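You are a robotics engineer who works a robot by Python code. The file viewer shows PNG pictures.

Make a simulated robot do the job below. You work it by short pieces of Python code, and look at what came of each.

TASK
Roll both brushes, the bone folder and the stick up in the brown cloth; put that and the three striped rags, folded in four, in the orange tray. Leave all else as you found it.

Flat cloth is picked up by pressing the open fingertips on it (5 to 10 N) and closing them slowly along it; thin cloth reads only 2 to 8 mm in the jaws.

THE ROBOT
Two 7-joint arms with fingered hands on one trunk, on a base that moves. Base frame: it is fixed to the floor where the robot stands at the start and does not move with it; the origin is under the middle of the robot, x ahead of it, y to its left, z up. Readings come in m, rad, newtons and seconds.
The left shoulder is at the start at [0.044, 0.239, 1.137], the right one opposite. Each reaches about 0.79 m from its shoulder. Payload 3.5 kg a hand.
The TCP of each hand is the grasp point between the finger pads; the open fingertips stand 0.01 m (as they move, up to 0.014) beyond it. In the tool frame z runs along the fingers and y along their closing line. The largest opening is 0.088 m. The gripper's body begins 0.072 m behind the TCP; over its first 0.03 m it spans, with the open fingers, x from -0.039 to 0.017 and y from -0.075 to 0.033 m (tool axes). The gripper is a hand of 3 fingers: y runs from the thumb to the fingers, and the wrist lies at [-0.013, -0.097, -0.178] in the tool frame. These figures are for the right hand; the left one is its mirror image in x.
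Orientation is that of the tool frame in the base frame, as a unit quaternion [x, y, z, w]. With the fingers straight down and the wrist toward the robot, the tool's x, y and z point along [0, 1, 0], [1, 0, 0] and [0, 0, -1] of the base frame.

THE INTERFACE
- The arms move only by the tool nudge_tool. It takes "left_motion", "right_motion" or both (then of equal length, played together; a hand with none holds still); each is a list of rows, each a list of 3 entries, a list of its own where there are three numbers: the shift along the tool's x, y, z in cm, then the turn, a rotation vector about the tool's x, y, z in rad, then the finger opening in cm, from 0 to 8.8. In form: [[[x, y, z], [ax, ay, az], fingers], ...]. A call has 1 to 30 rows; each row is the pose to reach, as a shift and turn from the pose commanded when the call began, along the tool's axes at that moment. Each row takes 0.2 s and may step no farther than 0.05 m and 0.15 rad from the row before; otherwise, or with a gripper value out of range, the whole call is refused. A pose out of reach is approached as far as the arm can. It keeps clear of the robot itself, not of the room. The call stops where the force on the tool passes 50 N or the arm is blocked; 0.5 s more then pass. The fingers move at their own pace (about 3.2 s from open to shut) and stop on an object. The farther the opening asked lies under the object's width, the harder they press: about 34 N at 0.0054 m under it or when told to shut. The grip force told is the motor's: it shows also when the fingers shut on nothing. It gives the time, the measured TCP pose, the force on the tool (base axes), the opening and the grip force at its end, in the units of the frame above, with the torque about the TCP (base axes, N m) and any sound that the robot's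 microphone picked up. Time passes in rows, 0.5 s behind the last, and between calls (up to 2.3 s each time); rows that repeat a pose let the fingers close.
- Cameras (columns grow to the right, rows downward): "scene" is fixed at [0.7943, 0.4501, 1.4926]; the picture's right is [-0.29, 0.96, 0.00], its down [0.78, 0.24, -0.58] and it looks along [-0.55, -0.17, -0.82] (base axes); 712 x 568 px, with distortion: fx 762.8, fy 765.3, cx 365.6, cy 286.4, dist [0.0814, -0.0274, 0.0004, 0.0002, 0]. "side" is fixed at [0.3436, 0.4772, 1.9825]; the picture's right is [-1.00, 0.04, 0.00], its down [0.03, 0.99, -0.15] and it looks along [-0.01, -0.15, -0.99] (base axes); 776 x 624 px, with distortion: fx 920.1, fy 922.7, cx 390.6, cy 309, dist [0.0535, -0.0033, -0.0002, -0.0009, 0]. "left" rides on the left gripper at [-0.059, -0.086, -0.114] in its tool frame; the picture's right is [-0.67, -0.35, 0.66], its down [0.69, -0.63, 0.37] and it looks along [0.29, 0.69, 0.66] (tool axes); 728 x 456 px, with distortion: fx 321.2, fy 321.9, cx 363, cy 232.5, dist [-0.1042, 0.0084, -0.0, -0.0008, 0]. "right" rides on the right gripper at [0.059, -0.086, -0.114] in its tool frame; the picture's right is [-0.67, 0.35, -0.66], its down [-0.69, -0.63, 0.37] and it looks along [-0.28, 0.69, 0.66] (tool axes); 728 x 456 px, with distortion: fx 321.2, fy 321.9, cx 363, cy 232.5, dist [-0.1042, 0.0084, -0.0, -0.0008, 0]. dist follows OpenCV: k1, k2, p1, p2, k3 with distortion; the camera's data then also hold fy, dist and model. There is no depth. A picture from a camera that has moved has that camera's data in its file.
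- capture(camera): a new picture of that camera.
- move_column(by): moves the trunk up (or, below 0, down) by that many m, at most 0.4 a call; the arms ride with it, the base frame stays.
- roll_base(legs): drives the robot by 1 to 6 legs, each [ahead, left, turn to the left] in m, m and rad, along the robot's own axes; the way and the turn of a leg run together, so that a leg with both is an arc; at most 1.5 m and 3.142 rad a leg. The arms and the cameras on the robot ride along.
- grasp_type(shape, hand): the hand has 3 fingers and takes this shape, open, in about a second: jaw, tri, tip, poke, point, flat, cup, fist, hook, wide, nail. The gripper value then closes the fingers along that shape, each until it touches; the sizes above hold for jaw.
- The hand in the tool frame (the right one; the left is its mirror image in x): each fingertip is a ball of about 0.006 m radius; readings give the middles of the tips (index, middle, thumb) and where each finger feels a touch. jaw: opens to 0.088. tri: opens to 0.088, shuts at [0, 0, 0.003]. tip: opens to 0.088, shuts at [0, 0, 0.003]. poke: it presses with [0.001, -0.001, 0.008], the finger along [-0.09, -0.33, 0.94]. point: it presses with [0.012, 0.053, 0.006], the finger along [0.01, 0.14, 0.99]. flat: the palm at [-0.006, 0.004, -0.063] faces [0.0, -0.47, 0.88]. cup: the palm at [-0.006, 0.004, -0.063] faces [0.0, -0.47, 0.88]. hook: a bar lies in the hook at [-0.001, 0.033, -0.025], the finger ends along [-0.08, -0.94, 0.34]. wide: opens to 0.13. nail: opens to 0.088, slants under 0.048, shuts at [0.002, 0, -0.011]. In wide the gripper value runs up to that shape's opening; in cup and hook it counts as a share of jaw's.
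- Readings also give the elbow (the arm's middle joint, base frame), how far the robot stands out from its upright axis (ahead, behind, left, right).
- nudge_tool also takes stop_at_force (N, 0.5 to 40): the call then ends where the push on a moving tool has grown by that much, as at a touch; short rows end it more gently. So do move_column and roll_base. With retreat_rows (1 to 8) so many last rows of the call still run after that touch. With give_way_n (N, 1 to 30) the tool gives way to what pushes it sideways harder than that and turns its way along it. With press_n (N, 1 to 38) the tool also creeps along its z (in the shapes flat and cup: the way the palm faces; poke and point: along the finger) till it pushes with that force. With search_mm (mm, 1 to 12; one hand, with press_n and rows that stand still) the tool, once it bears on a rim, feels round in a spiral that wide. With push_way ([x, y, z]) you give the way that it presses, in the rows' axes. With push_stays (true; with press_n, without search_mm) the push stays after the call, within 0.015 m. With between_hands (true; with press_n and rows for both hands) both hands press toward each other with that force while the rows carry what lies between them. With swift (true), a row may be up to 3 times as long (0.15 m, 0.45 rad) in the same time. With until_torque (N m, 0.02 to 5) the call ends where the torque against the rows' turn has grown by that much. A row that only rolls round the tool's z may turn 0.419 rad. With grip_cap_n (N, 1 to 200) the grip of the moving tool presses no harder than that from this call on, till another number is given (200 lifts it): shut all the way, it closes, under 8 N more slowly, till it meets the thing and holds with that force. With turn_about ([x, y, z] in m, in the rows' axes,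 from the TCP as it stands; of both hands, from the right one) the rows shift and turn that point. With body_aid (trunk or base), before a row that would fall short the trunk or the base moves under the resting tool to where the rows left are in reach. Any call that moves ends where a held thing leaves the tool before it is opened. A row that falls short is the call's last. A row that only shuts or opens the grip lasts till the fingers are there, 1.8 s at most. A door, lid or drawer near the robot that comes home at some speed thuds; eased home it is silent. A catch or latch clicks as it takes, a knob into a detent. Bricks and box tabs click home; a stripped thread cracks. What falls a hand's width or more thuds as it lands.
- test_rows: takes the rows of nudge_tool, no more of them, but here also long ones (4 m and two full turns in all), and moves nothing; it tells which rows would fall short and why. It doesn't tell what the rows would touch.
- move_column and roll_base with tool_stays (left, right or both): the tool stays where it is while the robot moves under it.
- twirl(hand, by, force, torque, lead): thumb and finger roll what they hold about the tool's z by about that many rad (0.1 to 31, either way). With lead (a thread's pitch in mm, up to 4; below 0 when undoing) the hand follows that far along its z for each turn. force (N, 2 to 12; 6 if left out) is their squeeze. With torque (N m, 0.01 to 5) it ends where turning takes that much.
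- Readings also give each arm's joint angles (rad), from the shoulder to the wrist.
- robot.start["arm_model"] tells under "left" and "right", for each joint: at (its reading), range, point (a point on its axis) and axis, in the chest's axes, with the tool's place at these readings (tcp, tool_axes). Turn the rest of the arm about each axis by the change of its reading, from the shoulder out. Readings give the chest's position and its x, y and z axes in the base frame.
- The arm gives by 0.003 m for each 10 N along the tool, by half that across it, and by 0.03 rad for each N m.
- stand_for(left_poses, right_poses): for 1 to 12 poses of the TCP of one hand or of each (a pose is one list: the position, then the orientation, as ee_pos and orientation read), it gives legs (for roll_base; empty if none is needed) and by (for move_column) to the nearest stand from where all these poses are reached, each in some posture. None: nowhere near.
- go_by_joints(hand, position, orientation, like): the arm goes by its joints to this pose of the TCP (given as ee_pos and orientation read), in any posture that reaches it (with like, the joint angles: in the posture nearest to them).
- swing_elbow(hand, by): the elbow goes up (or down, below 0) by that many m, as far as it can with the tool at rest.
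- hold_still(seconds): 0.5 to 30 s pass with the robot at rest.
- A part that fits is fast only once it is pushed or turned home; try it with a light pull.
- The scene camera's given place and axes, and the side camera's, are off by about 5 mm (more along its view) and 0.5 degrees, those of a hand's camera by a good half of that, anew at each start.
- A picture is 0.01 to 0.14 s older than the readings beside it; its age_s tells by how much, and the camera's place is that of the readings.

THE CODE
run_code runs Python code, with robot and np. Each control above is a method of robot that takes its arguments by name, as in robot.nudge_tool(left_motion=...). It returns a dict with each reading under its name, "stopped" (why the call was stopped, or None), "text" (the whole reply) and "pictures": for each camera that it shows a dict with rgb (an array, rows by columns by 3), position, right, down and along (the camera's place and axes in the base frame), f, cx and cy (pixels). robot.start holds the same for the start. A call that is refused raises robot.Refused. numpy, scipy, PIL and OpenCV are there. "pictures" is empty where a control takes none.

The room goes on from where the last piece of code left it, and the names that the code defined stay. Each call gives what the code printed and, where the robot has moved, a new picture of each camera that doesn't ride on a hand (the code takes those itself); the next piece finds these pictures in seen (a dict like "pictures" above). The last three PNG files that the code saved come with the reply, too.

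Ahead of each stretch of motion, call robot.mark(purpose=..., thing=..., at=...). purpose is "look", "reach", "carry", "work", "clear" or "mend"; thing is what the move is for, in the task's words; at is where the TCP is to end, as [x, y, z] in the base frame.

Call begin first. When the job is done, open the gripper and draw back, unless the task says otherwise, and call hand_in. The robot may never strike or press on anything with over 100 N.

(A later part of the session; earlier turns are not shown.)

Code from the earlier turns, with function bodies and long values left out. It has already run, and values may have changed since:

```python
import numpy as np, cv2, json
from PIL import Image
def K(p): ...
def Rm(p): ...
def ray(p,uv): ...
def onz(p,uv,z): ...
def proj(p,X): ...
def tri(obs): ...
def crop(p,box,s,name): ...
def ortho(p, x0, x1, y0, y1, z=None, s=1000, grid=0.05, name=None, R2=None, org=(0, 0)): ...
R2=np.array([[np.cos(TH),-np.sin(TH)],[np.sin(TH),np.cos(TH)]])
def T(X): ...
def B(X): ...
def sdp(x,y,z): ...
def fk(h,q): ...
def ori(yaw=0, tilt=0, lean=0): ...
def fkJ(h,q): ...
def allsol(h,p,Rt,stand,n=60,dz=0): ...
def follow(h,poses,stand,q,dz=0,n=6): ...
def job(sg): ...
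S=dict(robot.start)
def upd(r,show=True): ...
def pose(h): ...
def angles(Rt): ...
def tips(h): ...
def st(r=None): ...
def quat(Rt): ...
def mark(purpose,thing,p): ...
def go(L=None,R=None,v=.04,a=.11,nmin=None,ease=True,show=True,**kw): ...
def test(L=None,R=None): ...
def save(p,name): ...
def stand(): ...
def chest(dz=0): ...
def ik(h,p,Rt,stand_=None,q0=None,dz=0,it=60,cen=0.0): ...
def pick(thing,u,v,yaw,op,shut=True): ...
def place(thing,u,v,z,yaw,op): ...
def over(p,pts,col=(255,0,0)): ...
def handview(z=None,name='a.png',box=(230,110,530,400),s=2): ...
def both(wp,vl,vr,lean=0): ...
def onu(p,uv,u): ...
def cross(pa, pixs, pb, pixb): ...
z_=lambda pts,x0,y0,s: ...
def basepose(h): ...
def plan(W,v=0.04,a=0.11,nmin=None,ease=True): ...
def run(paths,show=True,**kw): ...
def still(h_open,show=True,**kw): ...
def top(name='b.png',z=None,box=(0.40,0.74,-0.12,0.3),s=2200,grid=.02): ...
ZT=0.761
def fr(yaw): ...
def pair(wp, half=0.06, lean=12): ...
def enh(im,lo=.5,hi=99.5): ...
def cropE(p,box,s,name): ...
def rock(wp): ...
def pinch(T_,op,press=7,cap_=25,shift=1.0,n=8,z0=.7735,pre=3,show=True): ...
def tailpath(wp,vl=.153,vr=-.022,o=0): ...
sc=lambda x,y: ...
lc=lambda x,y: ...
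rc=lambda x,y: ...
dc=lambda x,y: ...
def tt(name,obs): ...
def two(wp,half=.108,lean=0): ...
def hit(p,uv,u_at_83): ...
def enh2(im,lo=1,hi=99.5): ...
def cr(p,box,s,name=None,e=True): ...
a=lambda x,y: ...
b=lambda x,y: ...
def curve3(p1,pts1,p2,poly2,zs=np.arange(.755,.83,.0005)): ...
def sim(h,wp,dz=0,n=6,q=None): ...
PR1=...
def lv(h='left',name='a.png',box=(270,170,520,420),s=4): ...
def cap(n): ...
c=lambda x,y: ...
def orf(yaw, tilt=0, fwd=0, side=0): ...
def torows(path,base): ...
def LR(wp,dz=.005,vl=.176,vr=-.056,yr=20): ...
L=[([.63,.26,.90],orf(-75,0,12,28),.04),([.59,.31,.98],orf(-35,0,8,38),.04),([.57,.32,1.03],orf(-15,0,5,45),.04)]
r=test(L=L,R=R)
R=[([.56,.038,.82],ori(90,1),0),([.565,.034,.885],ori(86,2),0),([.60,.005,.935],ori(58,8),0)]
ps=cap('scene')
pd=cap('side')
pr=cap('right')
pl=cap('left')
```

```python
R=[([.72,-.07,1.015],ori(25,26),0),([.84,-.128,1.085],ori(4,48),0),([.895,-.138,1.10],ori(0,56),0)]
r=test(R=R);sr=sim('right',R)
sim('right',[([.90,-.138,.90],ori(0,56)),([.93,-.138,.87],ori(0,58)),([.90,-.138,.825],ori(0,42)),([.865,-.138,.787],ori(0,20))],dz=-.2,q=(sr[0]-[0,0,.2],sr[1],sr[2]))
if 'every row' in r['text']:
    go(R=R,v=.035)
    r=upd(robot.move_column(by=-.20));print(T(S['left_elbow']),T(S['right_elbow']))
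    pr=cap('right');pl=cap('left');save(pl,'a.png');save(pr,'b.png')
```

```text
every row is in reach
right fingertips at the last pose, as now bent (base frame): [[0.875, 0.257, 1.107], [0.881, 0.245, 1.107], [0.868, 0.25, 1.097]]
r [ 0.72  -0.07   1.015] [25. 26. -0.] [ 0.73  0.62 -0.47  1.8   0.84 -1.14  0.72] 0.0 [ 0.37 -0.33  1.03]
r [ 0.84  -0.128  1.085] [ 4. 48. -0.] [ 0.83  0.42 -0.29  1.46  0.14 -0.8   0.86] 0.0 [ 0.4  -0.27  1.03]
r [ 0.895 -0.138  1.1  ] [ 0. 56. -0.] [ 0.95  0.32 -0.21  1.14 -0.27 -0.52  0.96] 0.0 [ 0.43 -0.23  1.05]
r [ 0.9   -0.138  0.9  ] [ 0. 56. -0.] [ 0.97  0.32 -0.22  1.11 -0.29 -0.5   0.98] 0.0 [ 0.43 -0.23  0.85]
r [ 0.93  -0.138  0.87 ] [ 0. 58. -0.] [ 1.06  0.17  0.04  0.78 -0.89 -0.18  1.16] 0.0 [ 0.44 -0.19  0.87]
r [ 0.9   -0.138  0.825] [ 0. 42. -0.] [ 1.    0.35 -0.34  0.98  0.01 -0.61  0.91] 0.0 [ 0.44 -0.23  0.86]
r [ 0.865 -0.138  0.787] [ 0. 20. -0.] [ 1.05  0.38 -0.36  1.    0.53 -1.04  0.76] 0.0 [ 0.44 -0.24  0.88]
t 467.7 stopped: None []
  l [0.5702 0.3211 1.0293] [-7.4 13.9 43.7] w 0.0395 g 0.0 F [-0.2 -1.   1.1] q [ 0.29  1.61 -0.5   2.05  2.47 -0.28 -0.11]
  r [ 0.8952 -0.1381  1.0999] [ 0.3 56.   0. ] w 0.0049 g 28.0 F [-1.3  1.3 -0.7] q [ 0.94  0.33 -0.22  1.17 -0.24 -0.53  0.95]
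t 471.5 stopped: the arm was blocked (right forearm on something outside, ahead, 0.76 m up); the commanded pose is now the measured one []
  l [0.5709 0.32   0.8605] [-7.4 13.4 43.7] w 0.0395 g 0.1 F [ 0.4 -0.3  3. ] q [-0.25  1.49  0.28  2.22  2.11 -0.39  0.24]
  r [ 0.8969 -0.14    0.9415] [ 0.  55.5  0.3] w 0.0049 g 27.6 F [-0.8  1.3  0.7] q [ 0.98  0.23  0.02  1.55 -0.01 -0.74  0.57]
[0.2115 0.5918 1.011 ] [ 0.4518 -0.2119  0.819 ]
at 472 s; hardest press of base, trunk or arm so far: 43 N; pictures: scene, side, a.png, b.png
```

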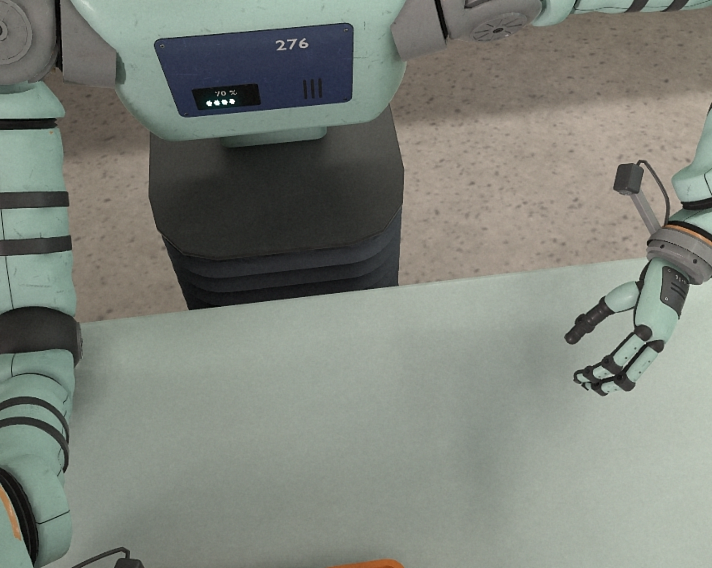

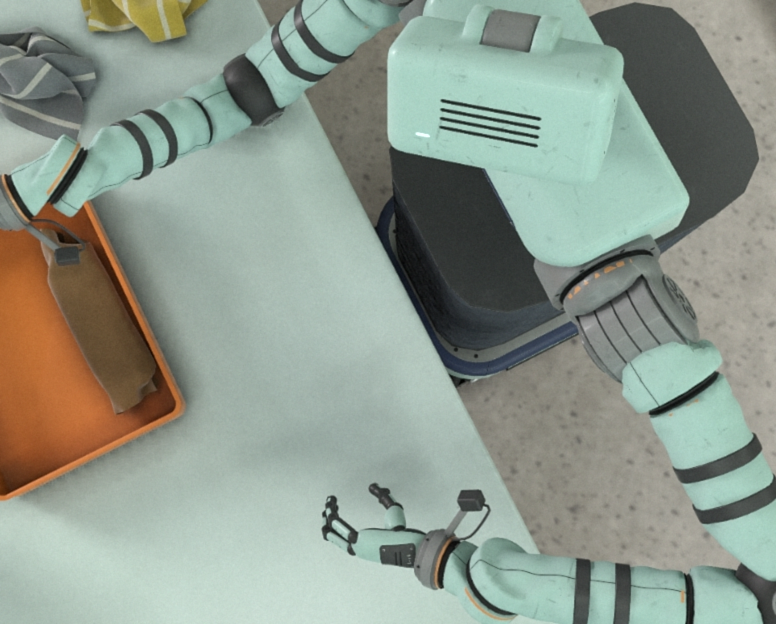

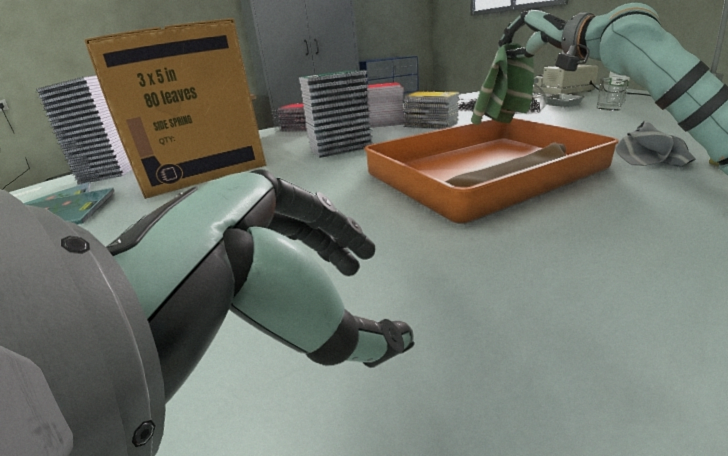

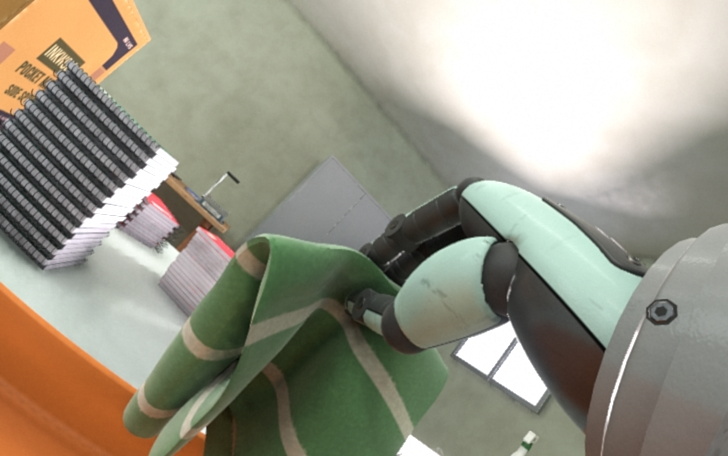

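```python
print(r['text'][-1800:])
print(chest());print(np.round(T(S['right_elbow']),3))
cr(pl,(440,10,640,190),5,'a.png')
```

```text
t: 471.5
left_ee_pos: [0.3842, 0.5298, 0.8605]
left_orientation: [0.581, 0.717, -0.132, 0.362]
left_contact_force: [0.5, -0.1, 3.0]
left_ft_torque: [0.21, 0.31, 0.02]
left_gripper_width: 0.0395
left_finger_force: 0.1
left_shape: jaw
left_fingertips: [[-0.0052, 0.0262, 0.0027], [0.0089, 0.0249, 0.0031], [-0.0005, -0.0273, 0.0018]]
left_joint angles: [-0.253, 1.487, 0.281, 2.225, 2.112, -0.391, 0.236]
left_elbow: [-0.056, 0.626, 1.011]
right_ee_pos: [0.873, 0.2488, 0.9415]
right_orientation: [0.478, 0.745, 0.391, 0.253]
right_contact_force: [-1.3, 0.8, 0.7]
right_ft_torque: [0.24, 0.28, -0.33]
right_gripper_width: 0.0049
right_finger_force: 27.6
right_shape: jaw
right_fingertips: [[0.0052, 0.0084, 0.0034], [-0.0103, 0.0117, 0.0044], [-0.002, -0.0024, -0.0013]]
right_joint angles: [0.976, 0.232, 0.024, 1.548, -0.012, -0.738, 0.569]
right_elbow: [0.499, -0.003, 0.819]
the right forearm leant on something, up to 73 N
trunk travel left (down, up): [-0.125, 0.33]
robot x, y, heading: [0.0953, 0.0972, 0.43]
stands out: [0.79, 0.26, 0.61, 0.32]
chest position: [0.147, 0.1243, 1.0385]
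chest axes: [[0.8712, 0.4001, -0.2845], [-0.4177, 0.9086, -0.0014], [0.2579, 0.12, 0.9587]]
hardest press of base, trunk or arm so far: 43 N
stops so far: 1
stopped: the arm was blocked (right forearm on something outside, ahead, 0.76 m up); the commanded pose is now the measured one
(array([0.1856, 0.0512, 1.0385]), array([[ 0.9587,  0.0016,  0.2845],
       [-0.0019,  1.    ,  0.0009],
       [-0.2845, -0.0014,  0.9587]]))
[ 0.452 -0.212  0.819]
at 472 s; hardest press of base, trunk or arm so far: 43 N; pictures: a.png
```

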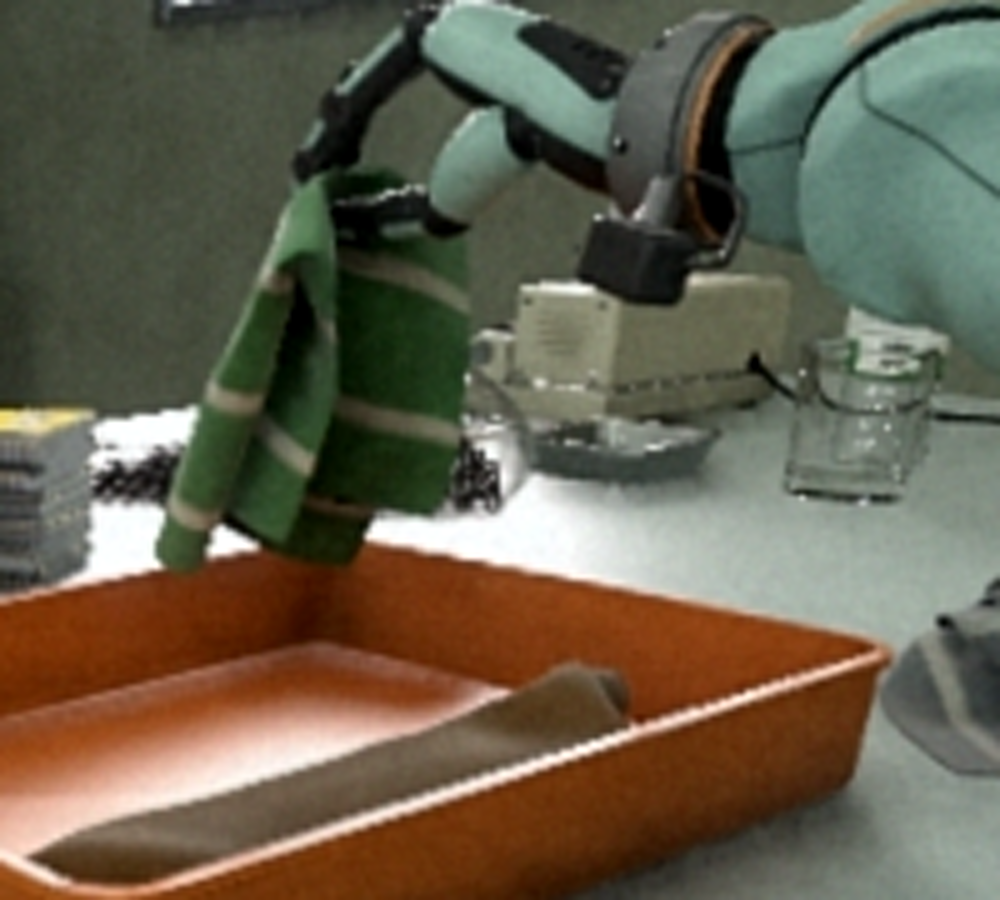

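```python
mark('mend','green striped rag',pose('right')[0])
r=upd(robot.move_column(by=.06,tool_stays='right'));print(chest(),T(S['right_elbow']).round(3),[l for l in r['text'].split('\n') if 'leant' in l or 'travel' in l])
sim('right',[([.91,-.138,.90],ori(0,56)),([.92,-.138,.872],ori(0,55)),([.895,-.138,.825],ori(0,42)),([.865,-.138,.787],ori(0,20))])
pr=cap('right');pl=cap('left');cr(pl,(440,60,680,260),4,'a.png');save(pr,'b.png')
```

```text
t 473.9 stopped: None []
  l [0.5719 0.3197 0.9189] [-7.6 13.2 43.2] w 0.0395 g 0.0 F [-0.4 -0.4  1.3] q [-0.04  1.34  0.08  2.14  1.95 -0.57  0.41]
  r [ 0.8976 -0.1402  0.9401] [ 0.1 55.3  0.3] w 0.0049 g 28.5 F [-1.8  2.6  0.4] q [ 0.88  0.16  0.04  1.3  -0.24 -0.44  0.6 ]
(array([0.1588, 0.0513, 1.1052]), array([[ 0.9808,  0.0017,  0.195 ],
       [-0.0019,  1.    ,  0.0008],
       [-0.195 , -0.0011,  0.9808]])) [ 0.421 -0.199  0.885] ['trunk travel left (down, up): [-0.185, 0.27]']
r [ 0.91  -0.138  0.9  ] [ 0. 56. -0.] [ 0.9   0.09  0.13  1.1  -0.48 -0.22  0.63] 0.0 [ 0.42 -0.18  0.89]
r [ 0.92  -0.138  0.872] [ 0. 55. -0.] [ 0.95  0.04  0.25  0.95 -0.64 -0.08  0.61] 0.0 [ 0.43 -0.16  0.9 ]
r [ 0.895 -0.138  0.825] [ 0. 42. -0.] [ 0.88  0.17 -0.04  1.05 -0.24 -0.43  0.68] 0.0 [ 0.42 -0.2   0.88]
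r [ 0.865 -0.138  0.787] [ 0. 20. -0.] [ 0.92  0.24 -0.13  1.07  0.27 -0.92  0.61] 0.0 [ 0.43 -0.22  0.9 ]
at 475 s; hardest press of base, trunk or arm so far: 43 N; pictures: scene, side, a.png, b.png
```

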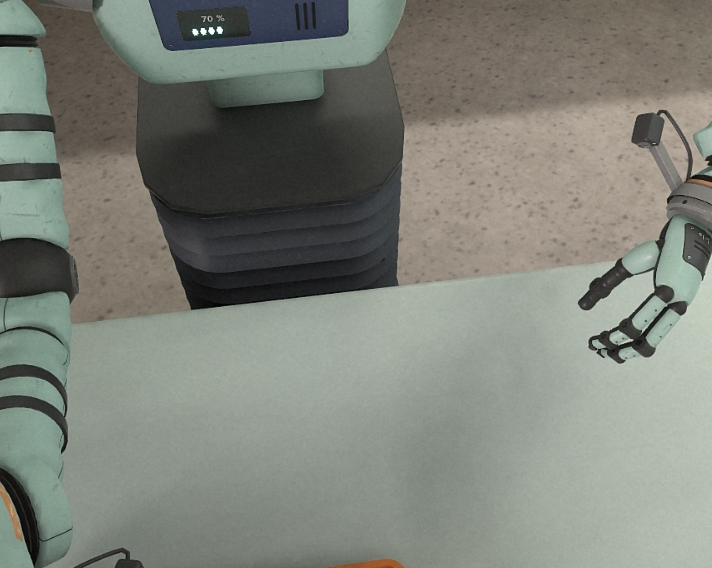

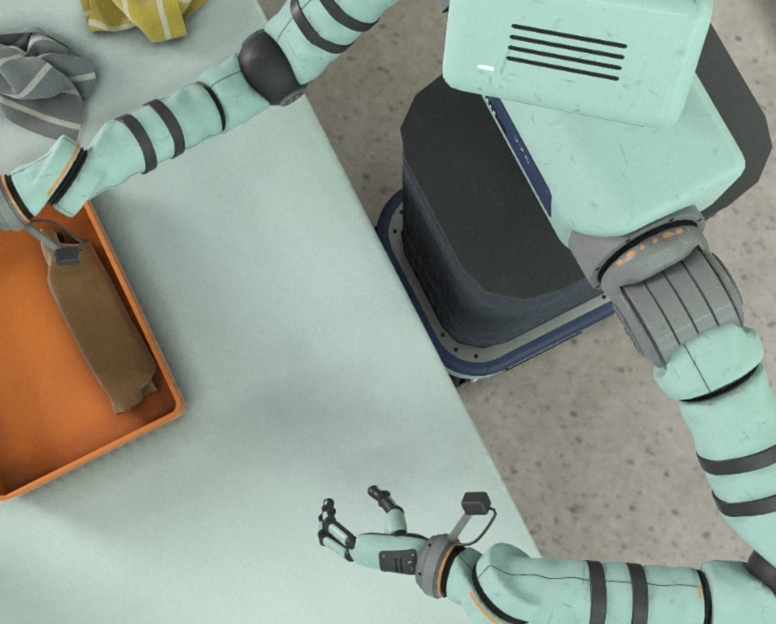

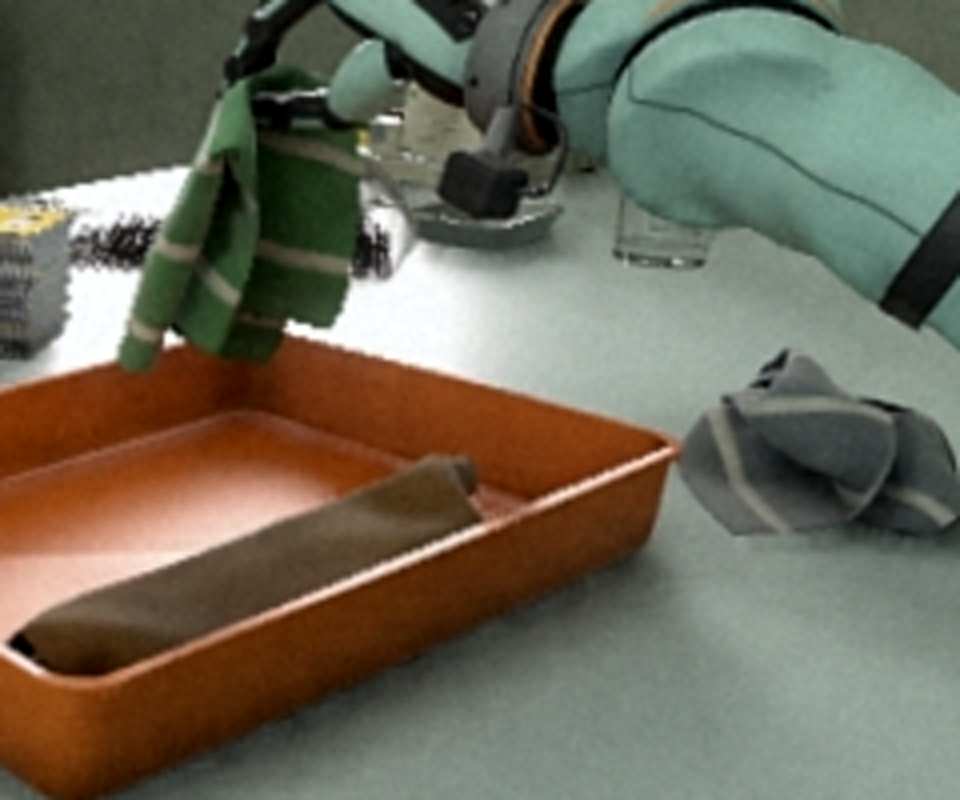

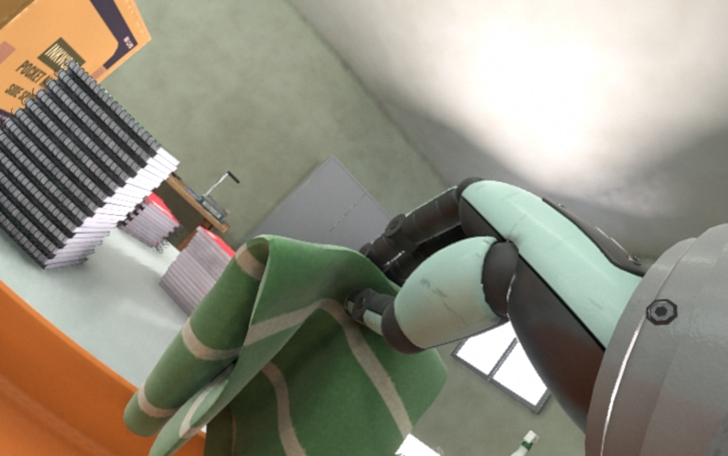

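```python
c=lambda x,y:(440+x/4-.5,60+y/4-.5)
tt('far half fold end',[(pl,c(135,365)),(pr,(135,432))]);tt('ridge left',[(pl,c(232,150)),(pr,(262,240))]);tt('ridge right',[(pl,c(362,150)),(pr,(447,372))])
tt('near half stripe2',[(pl,c(240,300)),(pr,(188,428))])
for n,x,v_ in(('right wing bottom',(335,322),-.19),('mid bottom',(275,358),-.15),('near fold bottom',(225,355),-.10)):
    o,d=ray(pl,np.array(c(*x)));o=T(o);d=T(d);print(n,(o+d*(v_-o[1])/d[1]).round(3))
tt('far right rim',[(pl,c(262,330))]+[(PR1,(337,145))])
print(pose('right')[0])
```

```text
far half fold end [ 0.9404 -0.1132  0.8142] [array([1.5, 2.1]), array([  4.1, -10. ])]
ridge left [ 0.8694 -0.0879  0.9342] [array([ 0.1, -0.5]), array([-2. ,  1.4])]
ridge right [ 0.8395 -0.1469  0.9366] [array([ 4.8, -4.1]), array([-32.2,   1.2])]
near half stripe2 [ 0.8845 -0.1183  0.8609] [array([0.1, 0.1]), array([ 0.3, -0.8])]
right wing bottom [ 0.885 -0.19   0.838]
mid bottom [ 0.887 -0.15   0.827]
near fold bottom [ 0.875 -0.1    0.84 ]
far right rim [ 0.9683 -0.2367  0.8086] [array([0., 0.]), array([ 0., -0.])]
[ 0.8976 -0.1402  0.9401]
at 475 s; hardest press of base, trunk or arm so far: 43 N; pictures: none, as the robot has not moved
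```

```python
mark('carry','green striped rag',(.865,-.138,.787))
R=[([.925,-.135,.935],ori(0,24),0)]
r=test(R=R);sim('right',R+[([.925,-.135,.885],ori(0,26)),([.89,-.135,.83],ori(0,24)),([.862,-.135,.787],ori(0,20))])
if 'every row' in r['text']:
    go(R=R,v=.025,a=.09);print(T(S['right_elbow']).round(3))
    pr=cap('right');pl=cap('left');cr(pl,(430,50,610,210),5,'a.png');save(pr,'b.png')
```

```text
every row is in reach
right fingertips at the last pose, as now bent (base frame): [[0.903, 0.273, 0.937], [0.912, 0.261, 0.937], [0.895, 0.262, 0.936]]
r [ 0.925 -0.135  0.935] [ 0. 24. -0.] [ 1.24  0.26 -0.01  0.92  0.35 -1.04  0.53] 0.0 [ 0.49 -0.2   0.98]
r [ 0.925 -0.135  0.885] [ 0. 26. -0.] [ 1.17  0.26 -0.08  0.88  0.27 -0.86  0.55] 0.0 [ 0.48 -0.2   0.96]
r [ 0.89  -0.135  0.83 ] [ 0. 24. -0.] [ 1.    0.24 -0.11  1.03  0.25 -0.89  0.6 ] 0.0 [ 0.45 -0.21  0.92]
r [ 0.862 -0.135  0.787] [ 0. 20. -0.] [ 0.91  0.24 -0.14  1.09  0.27 -0.93  0.63] 0.0 [ 0.43 -0.22  0.9 ]
t 476.7 stopped: None []
  l [0.5715 0.3197 0.9192] [-7.7 13.3 43.3] w 0.0395 g 0.1 F [-0.1 -0.   1.3] q [-0.04  1.34  0.08  2.14  1.95 -0.57  0.41]
  r [ 0.9244 -0.1348  0.9364] [ 0.  24.1 -0.1] w 0.0049 g 27.9 F [-1.9  0.8  0.6] q [ 1.23  0.24  0.05  0.95  0.33 -1.07  0.5 ]
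[ 0.489 -0.191  0.979]
at 478 s; hardest press of base, trunk or arm so far: 43 N; pictures: scene, side, a.png, b.png
```

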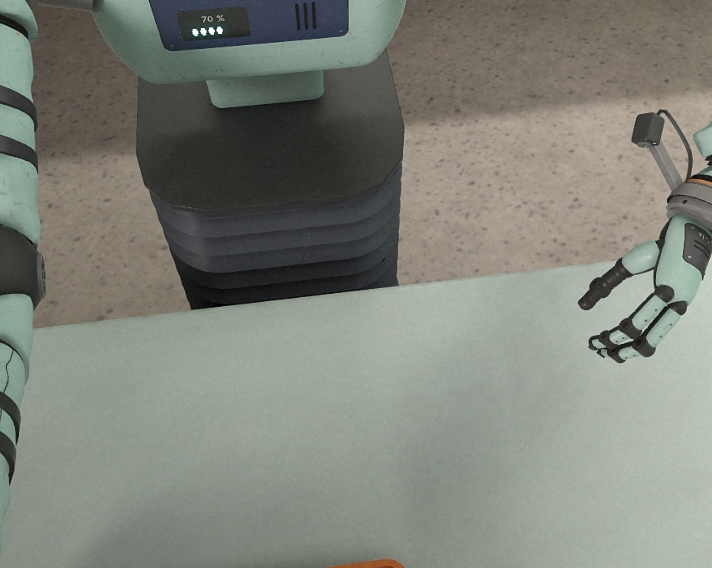

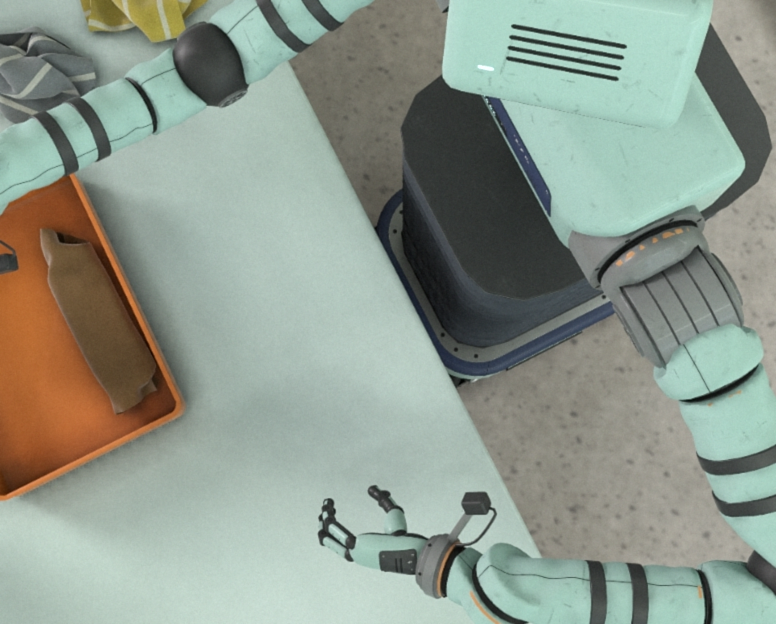

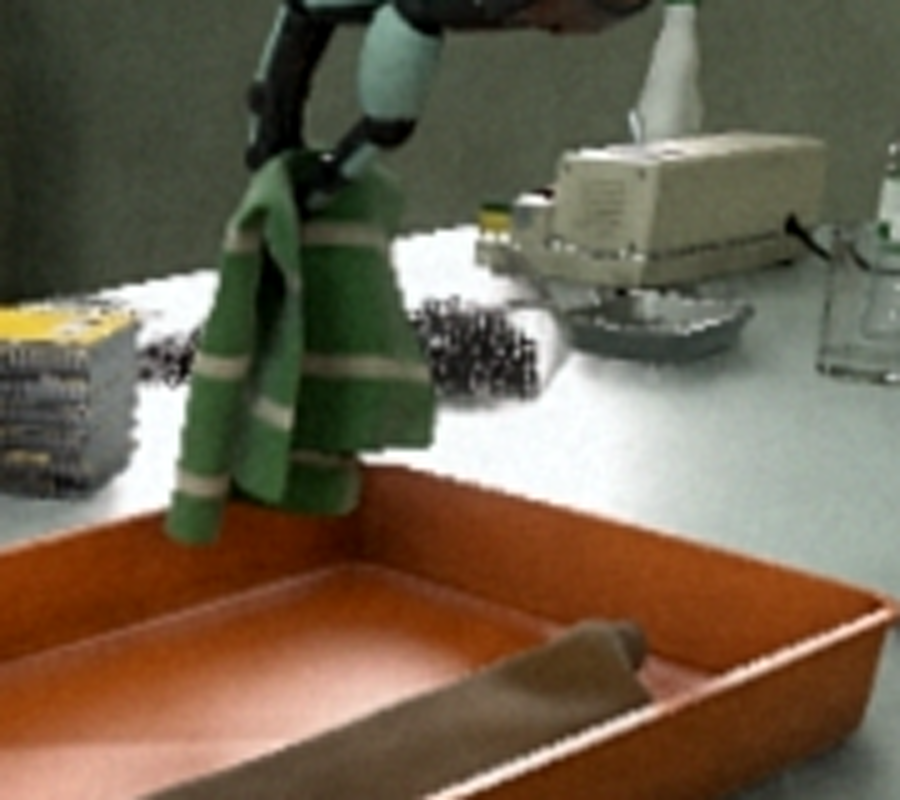

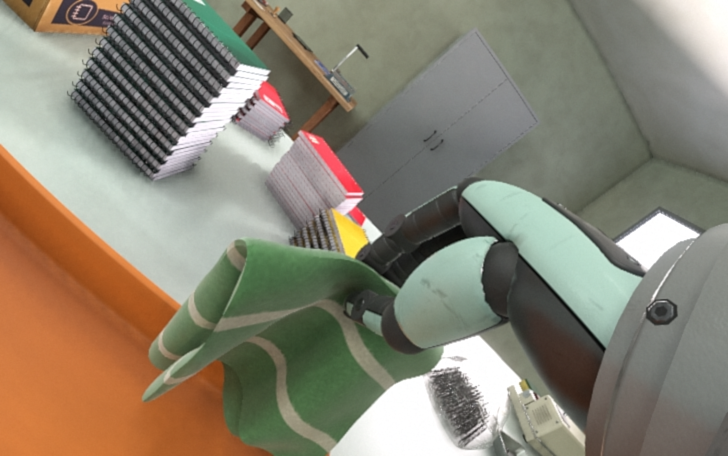

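```python
mark('mend','green striped rag',(.545,.03,.787))
R=[([.85,-.09,.945],ori(0,20),0),([.77,-.04,.945],ori(0,12),0)]
r=test(R=R);sim('right',R)
if 'every row' in r['text']:
    go(R=R,v=.035);print(T(S['right_elbow']).round(3))
    r=upd(robot.move_column(by=.10));print(chest(),T(S['right_elbow']).round(3))
    R=[([.70,.01,.95],ori(3,4),0),([.675,.028,.89],ori(3,2),0),([.635,.03,.866],ori(3,5),0),([.585,.03,.828],ori(3,10),0),([.545,.03,.787],ori(3,14),0)]
    r=test(R=R);sim('right',R)
    pr=cap('right');pl=cap('left');cr(pl,(430,100,728,400),3,'a.png');save(pr,'b.png')
```

```text
every row is in reach
right fingertips at the last pose, as now bent (base frame): [[0.723, 0.295, 0.943], [0.731, 0.282, 0.943], [0.715, 0.284, 0.944]]
r [ 0.85  -0.09   0.945] [ 0. 20. -0.] [ 1.09  0.11  0.03  1.37  0.35 -1.48  0.68] 0.0 [ 0.46 -0.17  0.93]
r [ 0.77  -0.04   0.945] [ 0. 12. -0.] [ 1.02 -0.04 -0.01  1.62  0.43 -1.92  0.87] 0.0 [ 0.44 -0.13  0.91]
t 480.3 stopped: None []
  l [0.5716 0.32   0.9192] [-7.7 13.3 43.3] w 0.0395 g 0.0 F [0.3 0.5 1.6] q [-0.04  1.34  0.07  2.14  1.95 -0.57  0.41]
  r [ 0.77   -0.0396  0.9443] [-0.1 11.9  0.1] w 0.0049 g 28.1 F [-1.1 -0.6 -0.4] q [ 1.04  0.21 -0.25  1.64  0.68 -1.95  1.15]
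[ 0.454 -0.192  0.925]
t 482.5 stopped: None []
  l [0.5727 0.32   1.0185] [-7.2 13.1 43.6] w 0.0395 g 0.1 F [-0.9  0.3  2. ] q [ 0.1   1.29 -0.14  2.02  1.94 -0.61  0.42]
  r [ 0.7713 -0.0402  1.0431] [-0.1 12.3  0.2] w 0.0049 g 28.0 F [-3.1  0.4  1.2] q [ 0.97 -0.06  0.03  1.45  0.34 -1.75  0.78]
(array([0.1238, 0.052 , 1.2093]), array([[ 0.9968,  0.0017,  0.0804],
       [-0.0018,  1.    ,  0.0015],
       [-0.0804, -0.0017,  0.9968]])) [ 0.412 -0.126  1.034]
every row is in reach
right fingertips at the last pose, as now bent (base frame): [[0.486, 0.264, 0.788], [0.495, 0.252, 0.788], [0.479, 0.252, 0.788]]
r [0.7  0.01 0.95] [ 3.  4. -0.] [ 0.75 -0.1  -0.2   1.53  0.4  -1.81  0.93] 0.0 [ 0.37 -0.13  0.99]
r [0.675 0.028 0.89 ] [ 3.  2. -0.] [ 0.67 -0.02 -0.39  1.5   0.41 -1.71  1.07] 0.0 [ 0.35 -0.15  0.97]
r [0.635 0.03  0.866] [3. 5. 0.] [ 0.55  0.05 -0.55  1.65  0.36 -1.68  1.18] 0.0 [ 0.32 -0.17  0.95]
r [0.585 0.03  0.828] [ 3. 10.  0.] [ 0.39  0.14 -0.73  1.77  0.18 -1.56  1.3 ] 0.0 [ 0.28 -0.21  0.93]
r [0.545 0.03  0.787] [ 3. 14.  0.] [ 0.28  0.2  -0.87  1.78 -0.04 -1.43  1.42] 0.0 [ 0.24 -0.22  0.92]
at 483 s; hardest press of base, trunk or arm so far: 43 N; pictures: scene, side, a.png, b.png
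```

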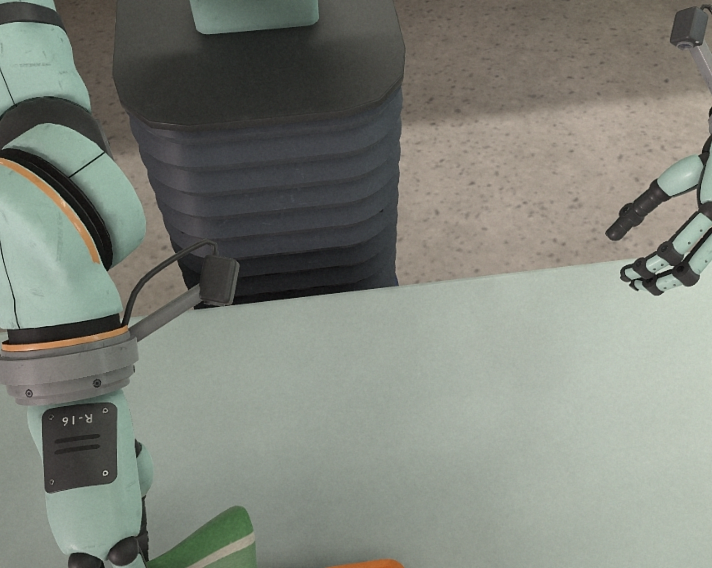

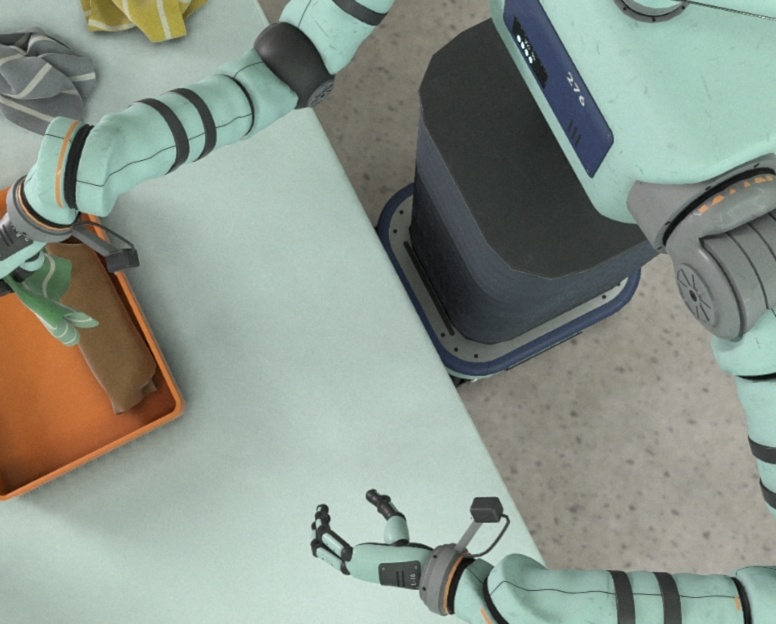

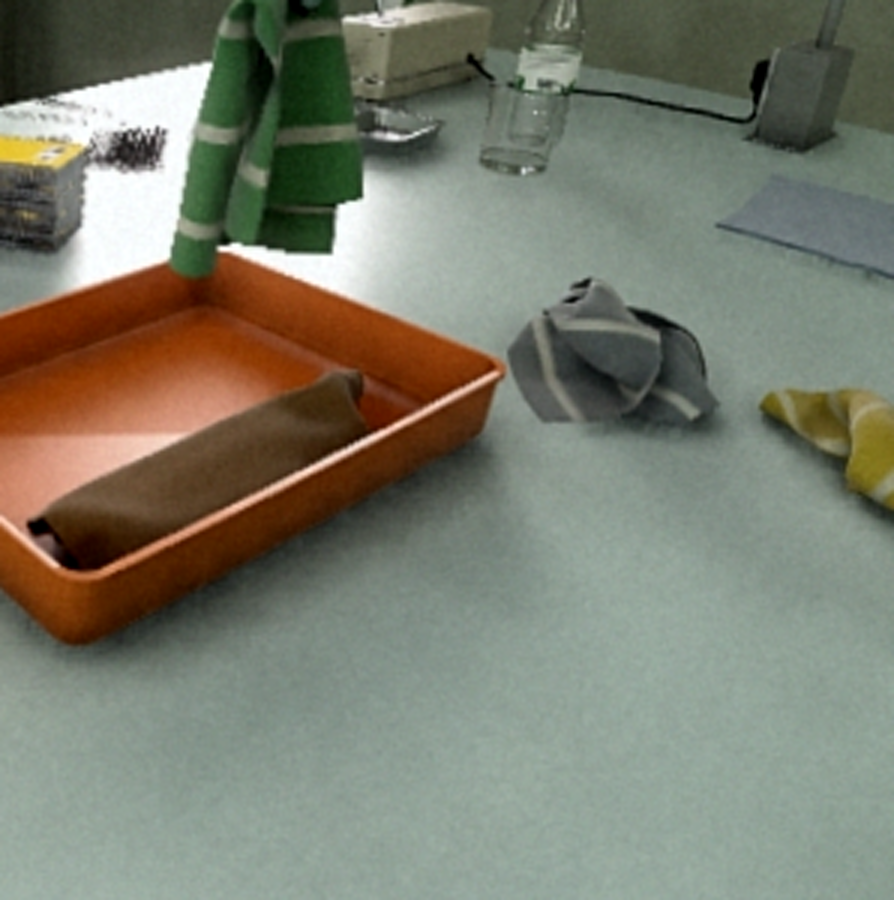

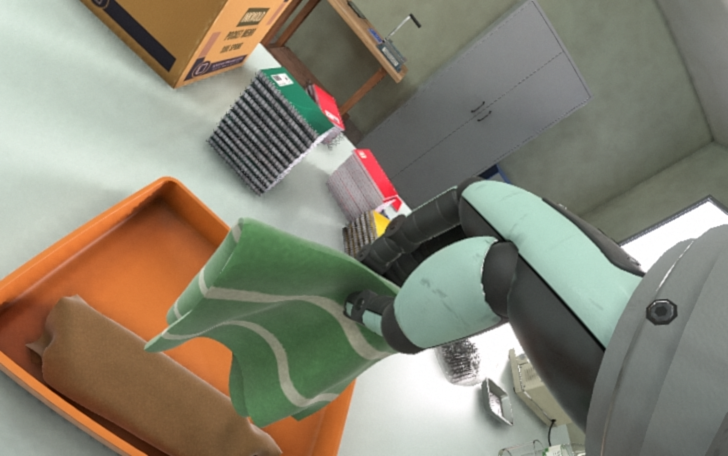

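```python
R=[([.71,.005,.96],ori(3,6),0),([.675,.028,.89],ori(3,4),0),([.635,.03,.866],ori(3,6),0),([.585,.03,.828],ori(3,10),0),([.545,.03,.789],ori(3,14),0)]
L=[([.575,.31,.99],ori(-8,12,40),.04),([.575,.30,.96],ori(-8,11,36),.04),([.57,.28,.94],ori(-8,10,33),.04),([.565,.26,.91],ori(-8,9,28),.04),([.56,.24,.88],ori(-8,8,24),.04)]
r=test(L=L,R=R);sim('left',L[-1:])
if 'every row' in r['text']:
    go(L=L,R=R,v=.025);print(T(S['right_elbow']).round(3),T(S['left_elbow']).round(3))
    ps=cap('scene');pd=cap('side');pr=cap('right');pl=cap('left');Image.fromarray(np.hstack([pl['rgb'],pr['rgb']])).save('a.png')
    ortho(pd,.46,.72,-.10,.16,z=ZT+.006,s=3000,name='b.png',R2=R2,grid=.02);cr(ps,(180,350,400,560),4,'c.png')
```

```text
every row is in reach
left fingertips at the last pose, as now bent (base frame): [[0.434, 0.454, 0.884], [0.431, 0.467, 0.878], [0.382, 0.444, 0.875]]
right fingertips at the last pose, as now bent (base frame): [[0.486, 0.264, 0.79], [0.495, 0.252, 0.79], [0.479, 0.252, 0.79]]
l [0.56 0.24 0.88] [-8.  8. 24.] [ 0.23  0.95 -0.51  2.08  0.9  -0.88  1.07] 0.0 [0.23 0.52 1.03]
t 486.9 stopped: None []
  l [0.5594 0.2398 0.8805] [-8.3  8.4 24. ] w 0.0395 g 0.1 F [-1.4 -0.2  2.2] q [ 0.21  0.93 -0.48  2.09  0.91 -0.91  1.04]
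  r [0.5425 0.031  0.7916] [ 3.4 13.8  0. ] w 0.0046 g 28.1 F [0.5 0.4 0.8] q [ 0.36  0.28 -0.97  1.81  0.05 -1.52  1.56]
[ 0.268 -0.243  0.928] [0.229 0.52  1.021]
at 487 s; hardest press of base, trunk or arm so far: 43 N; pictures: scene, side, a.png, b.png, c.png
```

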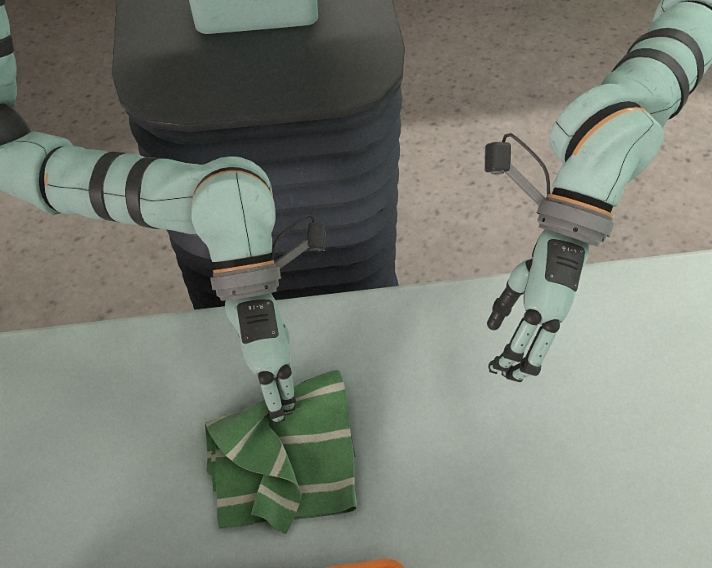

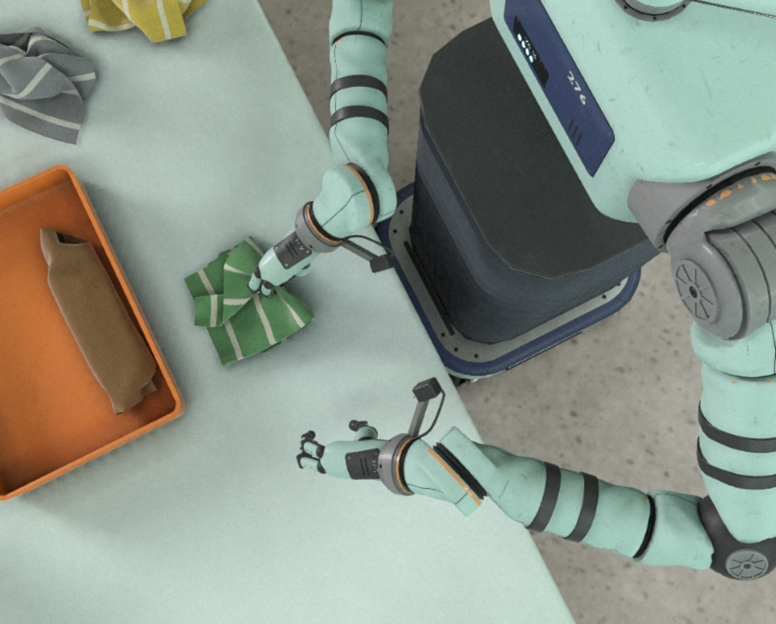

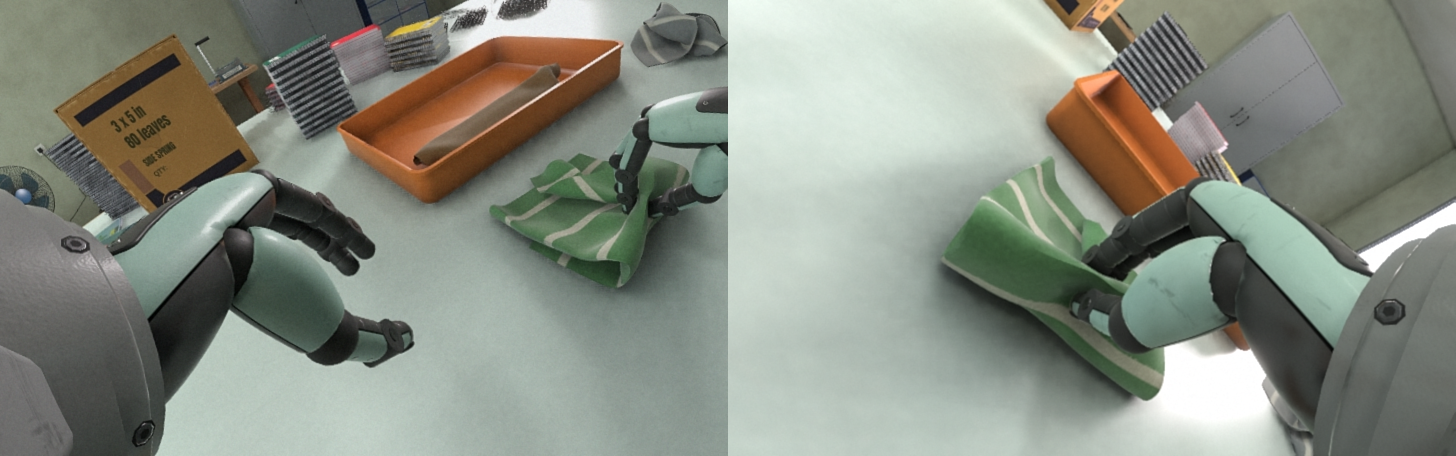

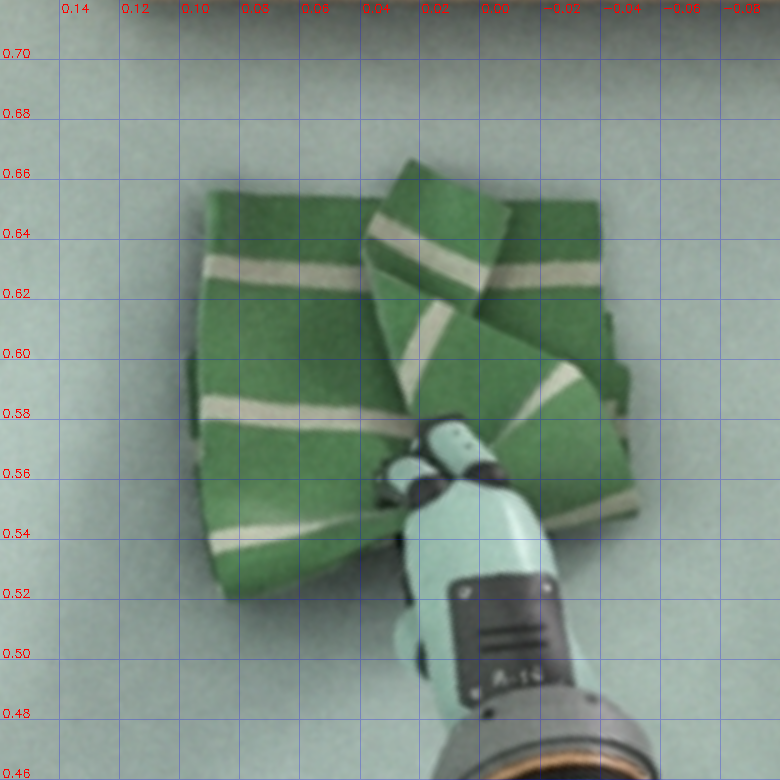

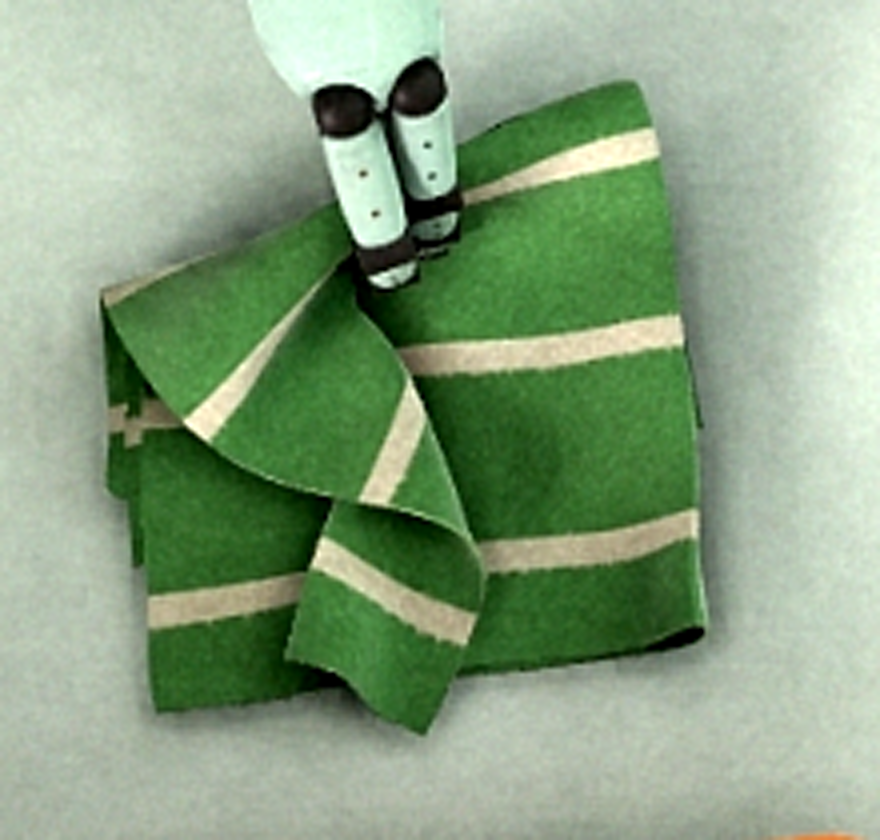

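```python
RL=ori(-8,-8,15);RR=ori(8,-8,-15)
R=[([.541,.031,.793],ori(3,8),.05),([.545,.015,.825],ori(5,0,-6),.05),([.556,-.028,.83],RR,.05)]
L=[([.56,.225,.875],ori(-8,6,22),.05),([.55,.15,.85],ori(-8,0,18),.05),([.545,.076,.83],RL,.05)]
r=test(L=L,R=R);sim('left',L);sim('right',R)
if 'every row' in r['text']:
    go(L=L,R=R,v=.03,nmin=[7,2,2.5])
    ps=cap('scene');pd=cap('side');handview(z=ZT+.02,name='a.png',box=(230,130,600,456),s=2)
    ortho(pd,.46,.72,-.10,.16,z=ZT+.012,s=3000,name='b.png',R2=R2,grid=.02);cr(ps,(180,350,400,560),4,'c.png')
```

```text
every row is in reach
left fingertips at the last pose, as now bent (base frame): [[0.489, 0.3, 0.825], [0.485, 0.313, 0.821], [0.437, 0.29, 0.832]]
right fingertips at the last pose, as now bent (base frame): [[0.52, 0.217, 0.827], [0.528, 0.209, 0.822], [0.515, 0.205, 0.829]]
l [0.56  0.225 0.875] [-8.  6. 22.] [ 0.26  0.87 -0.52  2.08  0.89 -1.02  1.11] 0.0 [0.24 0.51 1.01]
l [0.55 0.15 0.85] [-8. -0. 18.] [ 0.38  0.64 -0.66  2.04  0.8  -1.34  1.31] 0.0 [0.28 0.45 0.97]
l [0.545 0.076 0.83 ] [-8. -8. 15.] [ 0.52  0.41 -0.78  1.87  0.83 -1.59  1.45] 0.0 [0.32 0.38 0.96]
r [0.541 0.031 0.793] [ 3.  8. -0.] [ 0.37  0.23 -0.9   1.79  0.19 -1.59  1.48] 0.0 [ 0.27 -0.23  0.93]
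r [0.545 0.015 0.825] [ 5. -0. -6.] [ 0.39  0.27 -0.74  1.9   0.52 -1.68  1.37] 0.0 [ 0.28 -0.24  0.93]
r [ 0.556 -0.028  0.83 ] [  8.  -8. -15.] [ 0.41  0.42 -0.59  1.89  0.88 -1.59  1.24] 0.0 [ 0.29 -0.29  0.95]
t 490.9 stopped: None []
  l [0.5456 0.077  0.8297] [-7.9 -8.3 14.9] w 0.0479 g 0.0 F [-1.9 -1.5  1.3] q [ 0.51  0.4  -0.77  1.87  0.84 -1.6   1.45]
  r [ 0.5564 -0.0287  0.8291] [  7.6  -8.  -15. ] w 0.0511 g 0.0 F [-1.6 -0.2  1.2] q [ 0.4   0.43 -0.6   1.9   0.88 -1.59  1.26]
at 491 s; hardest press of base, trunk or arm so far: 43 N; pictures: scene, side, a.png, b.png, c.png
```

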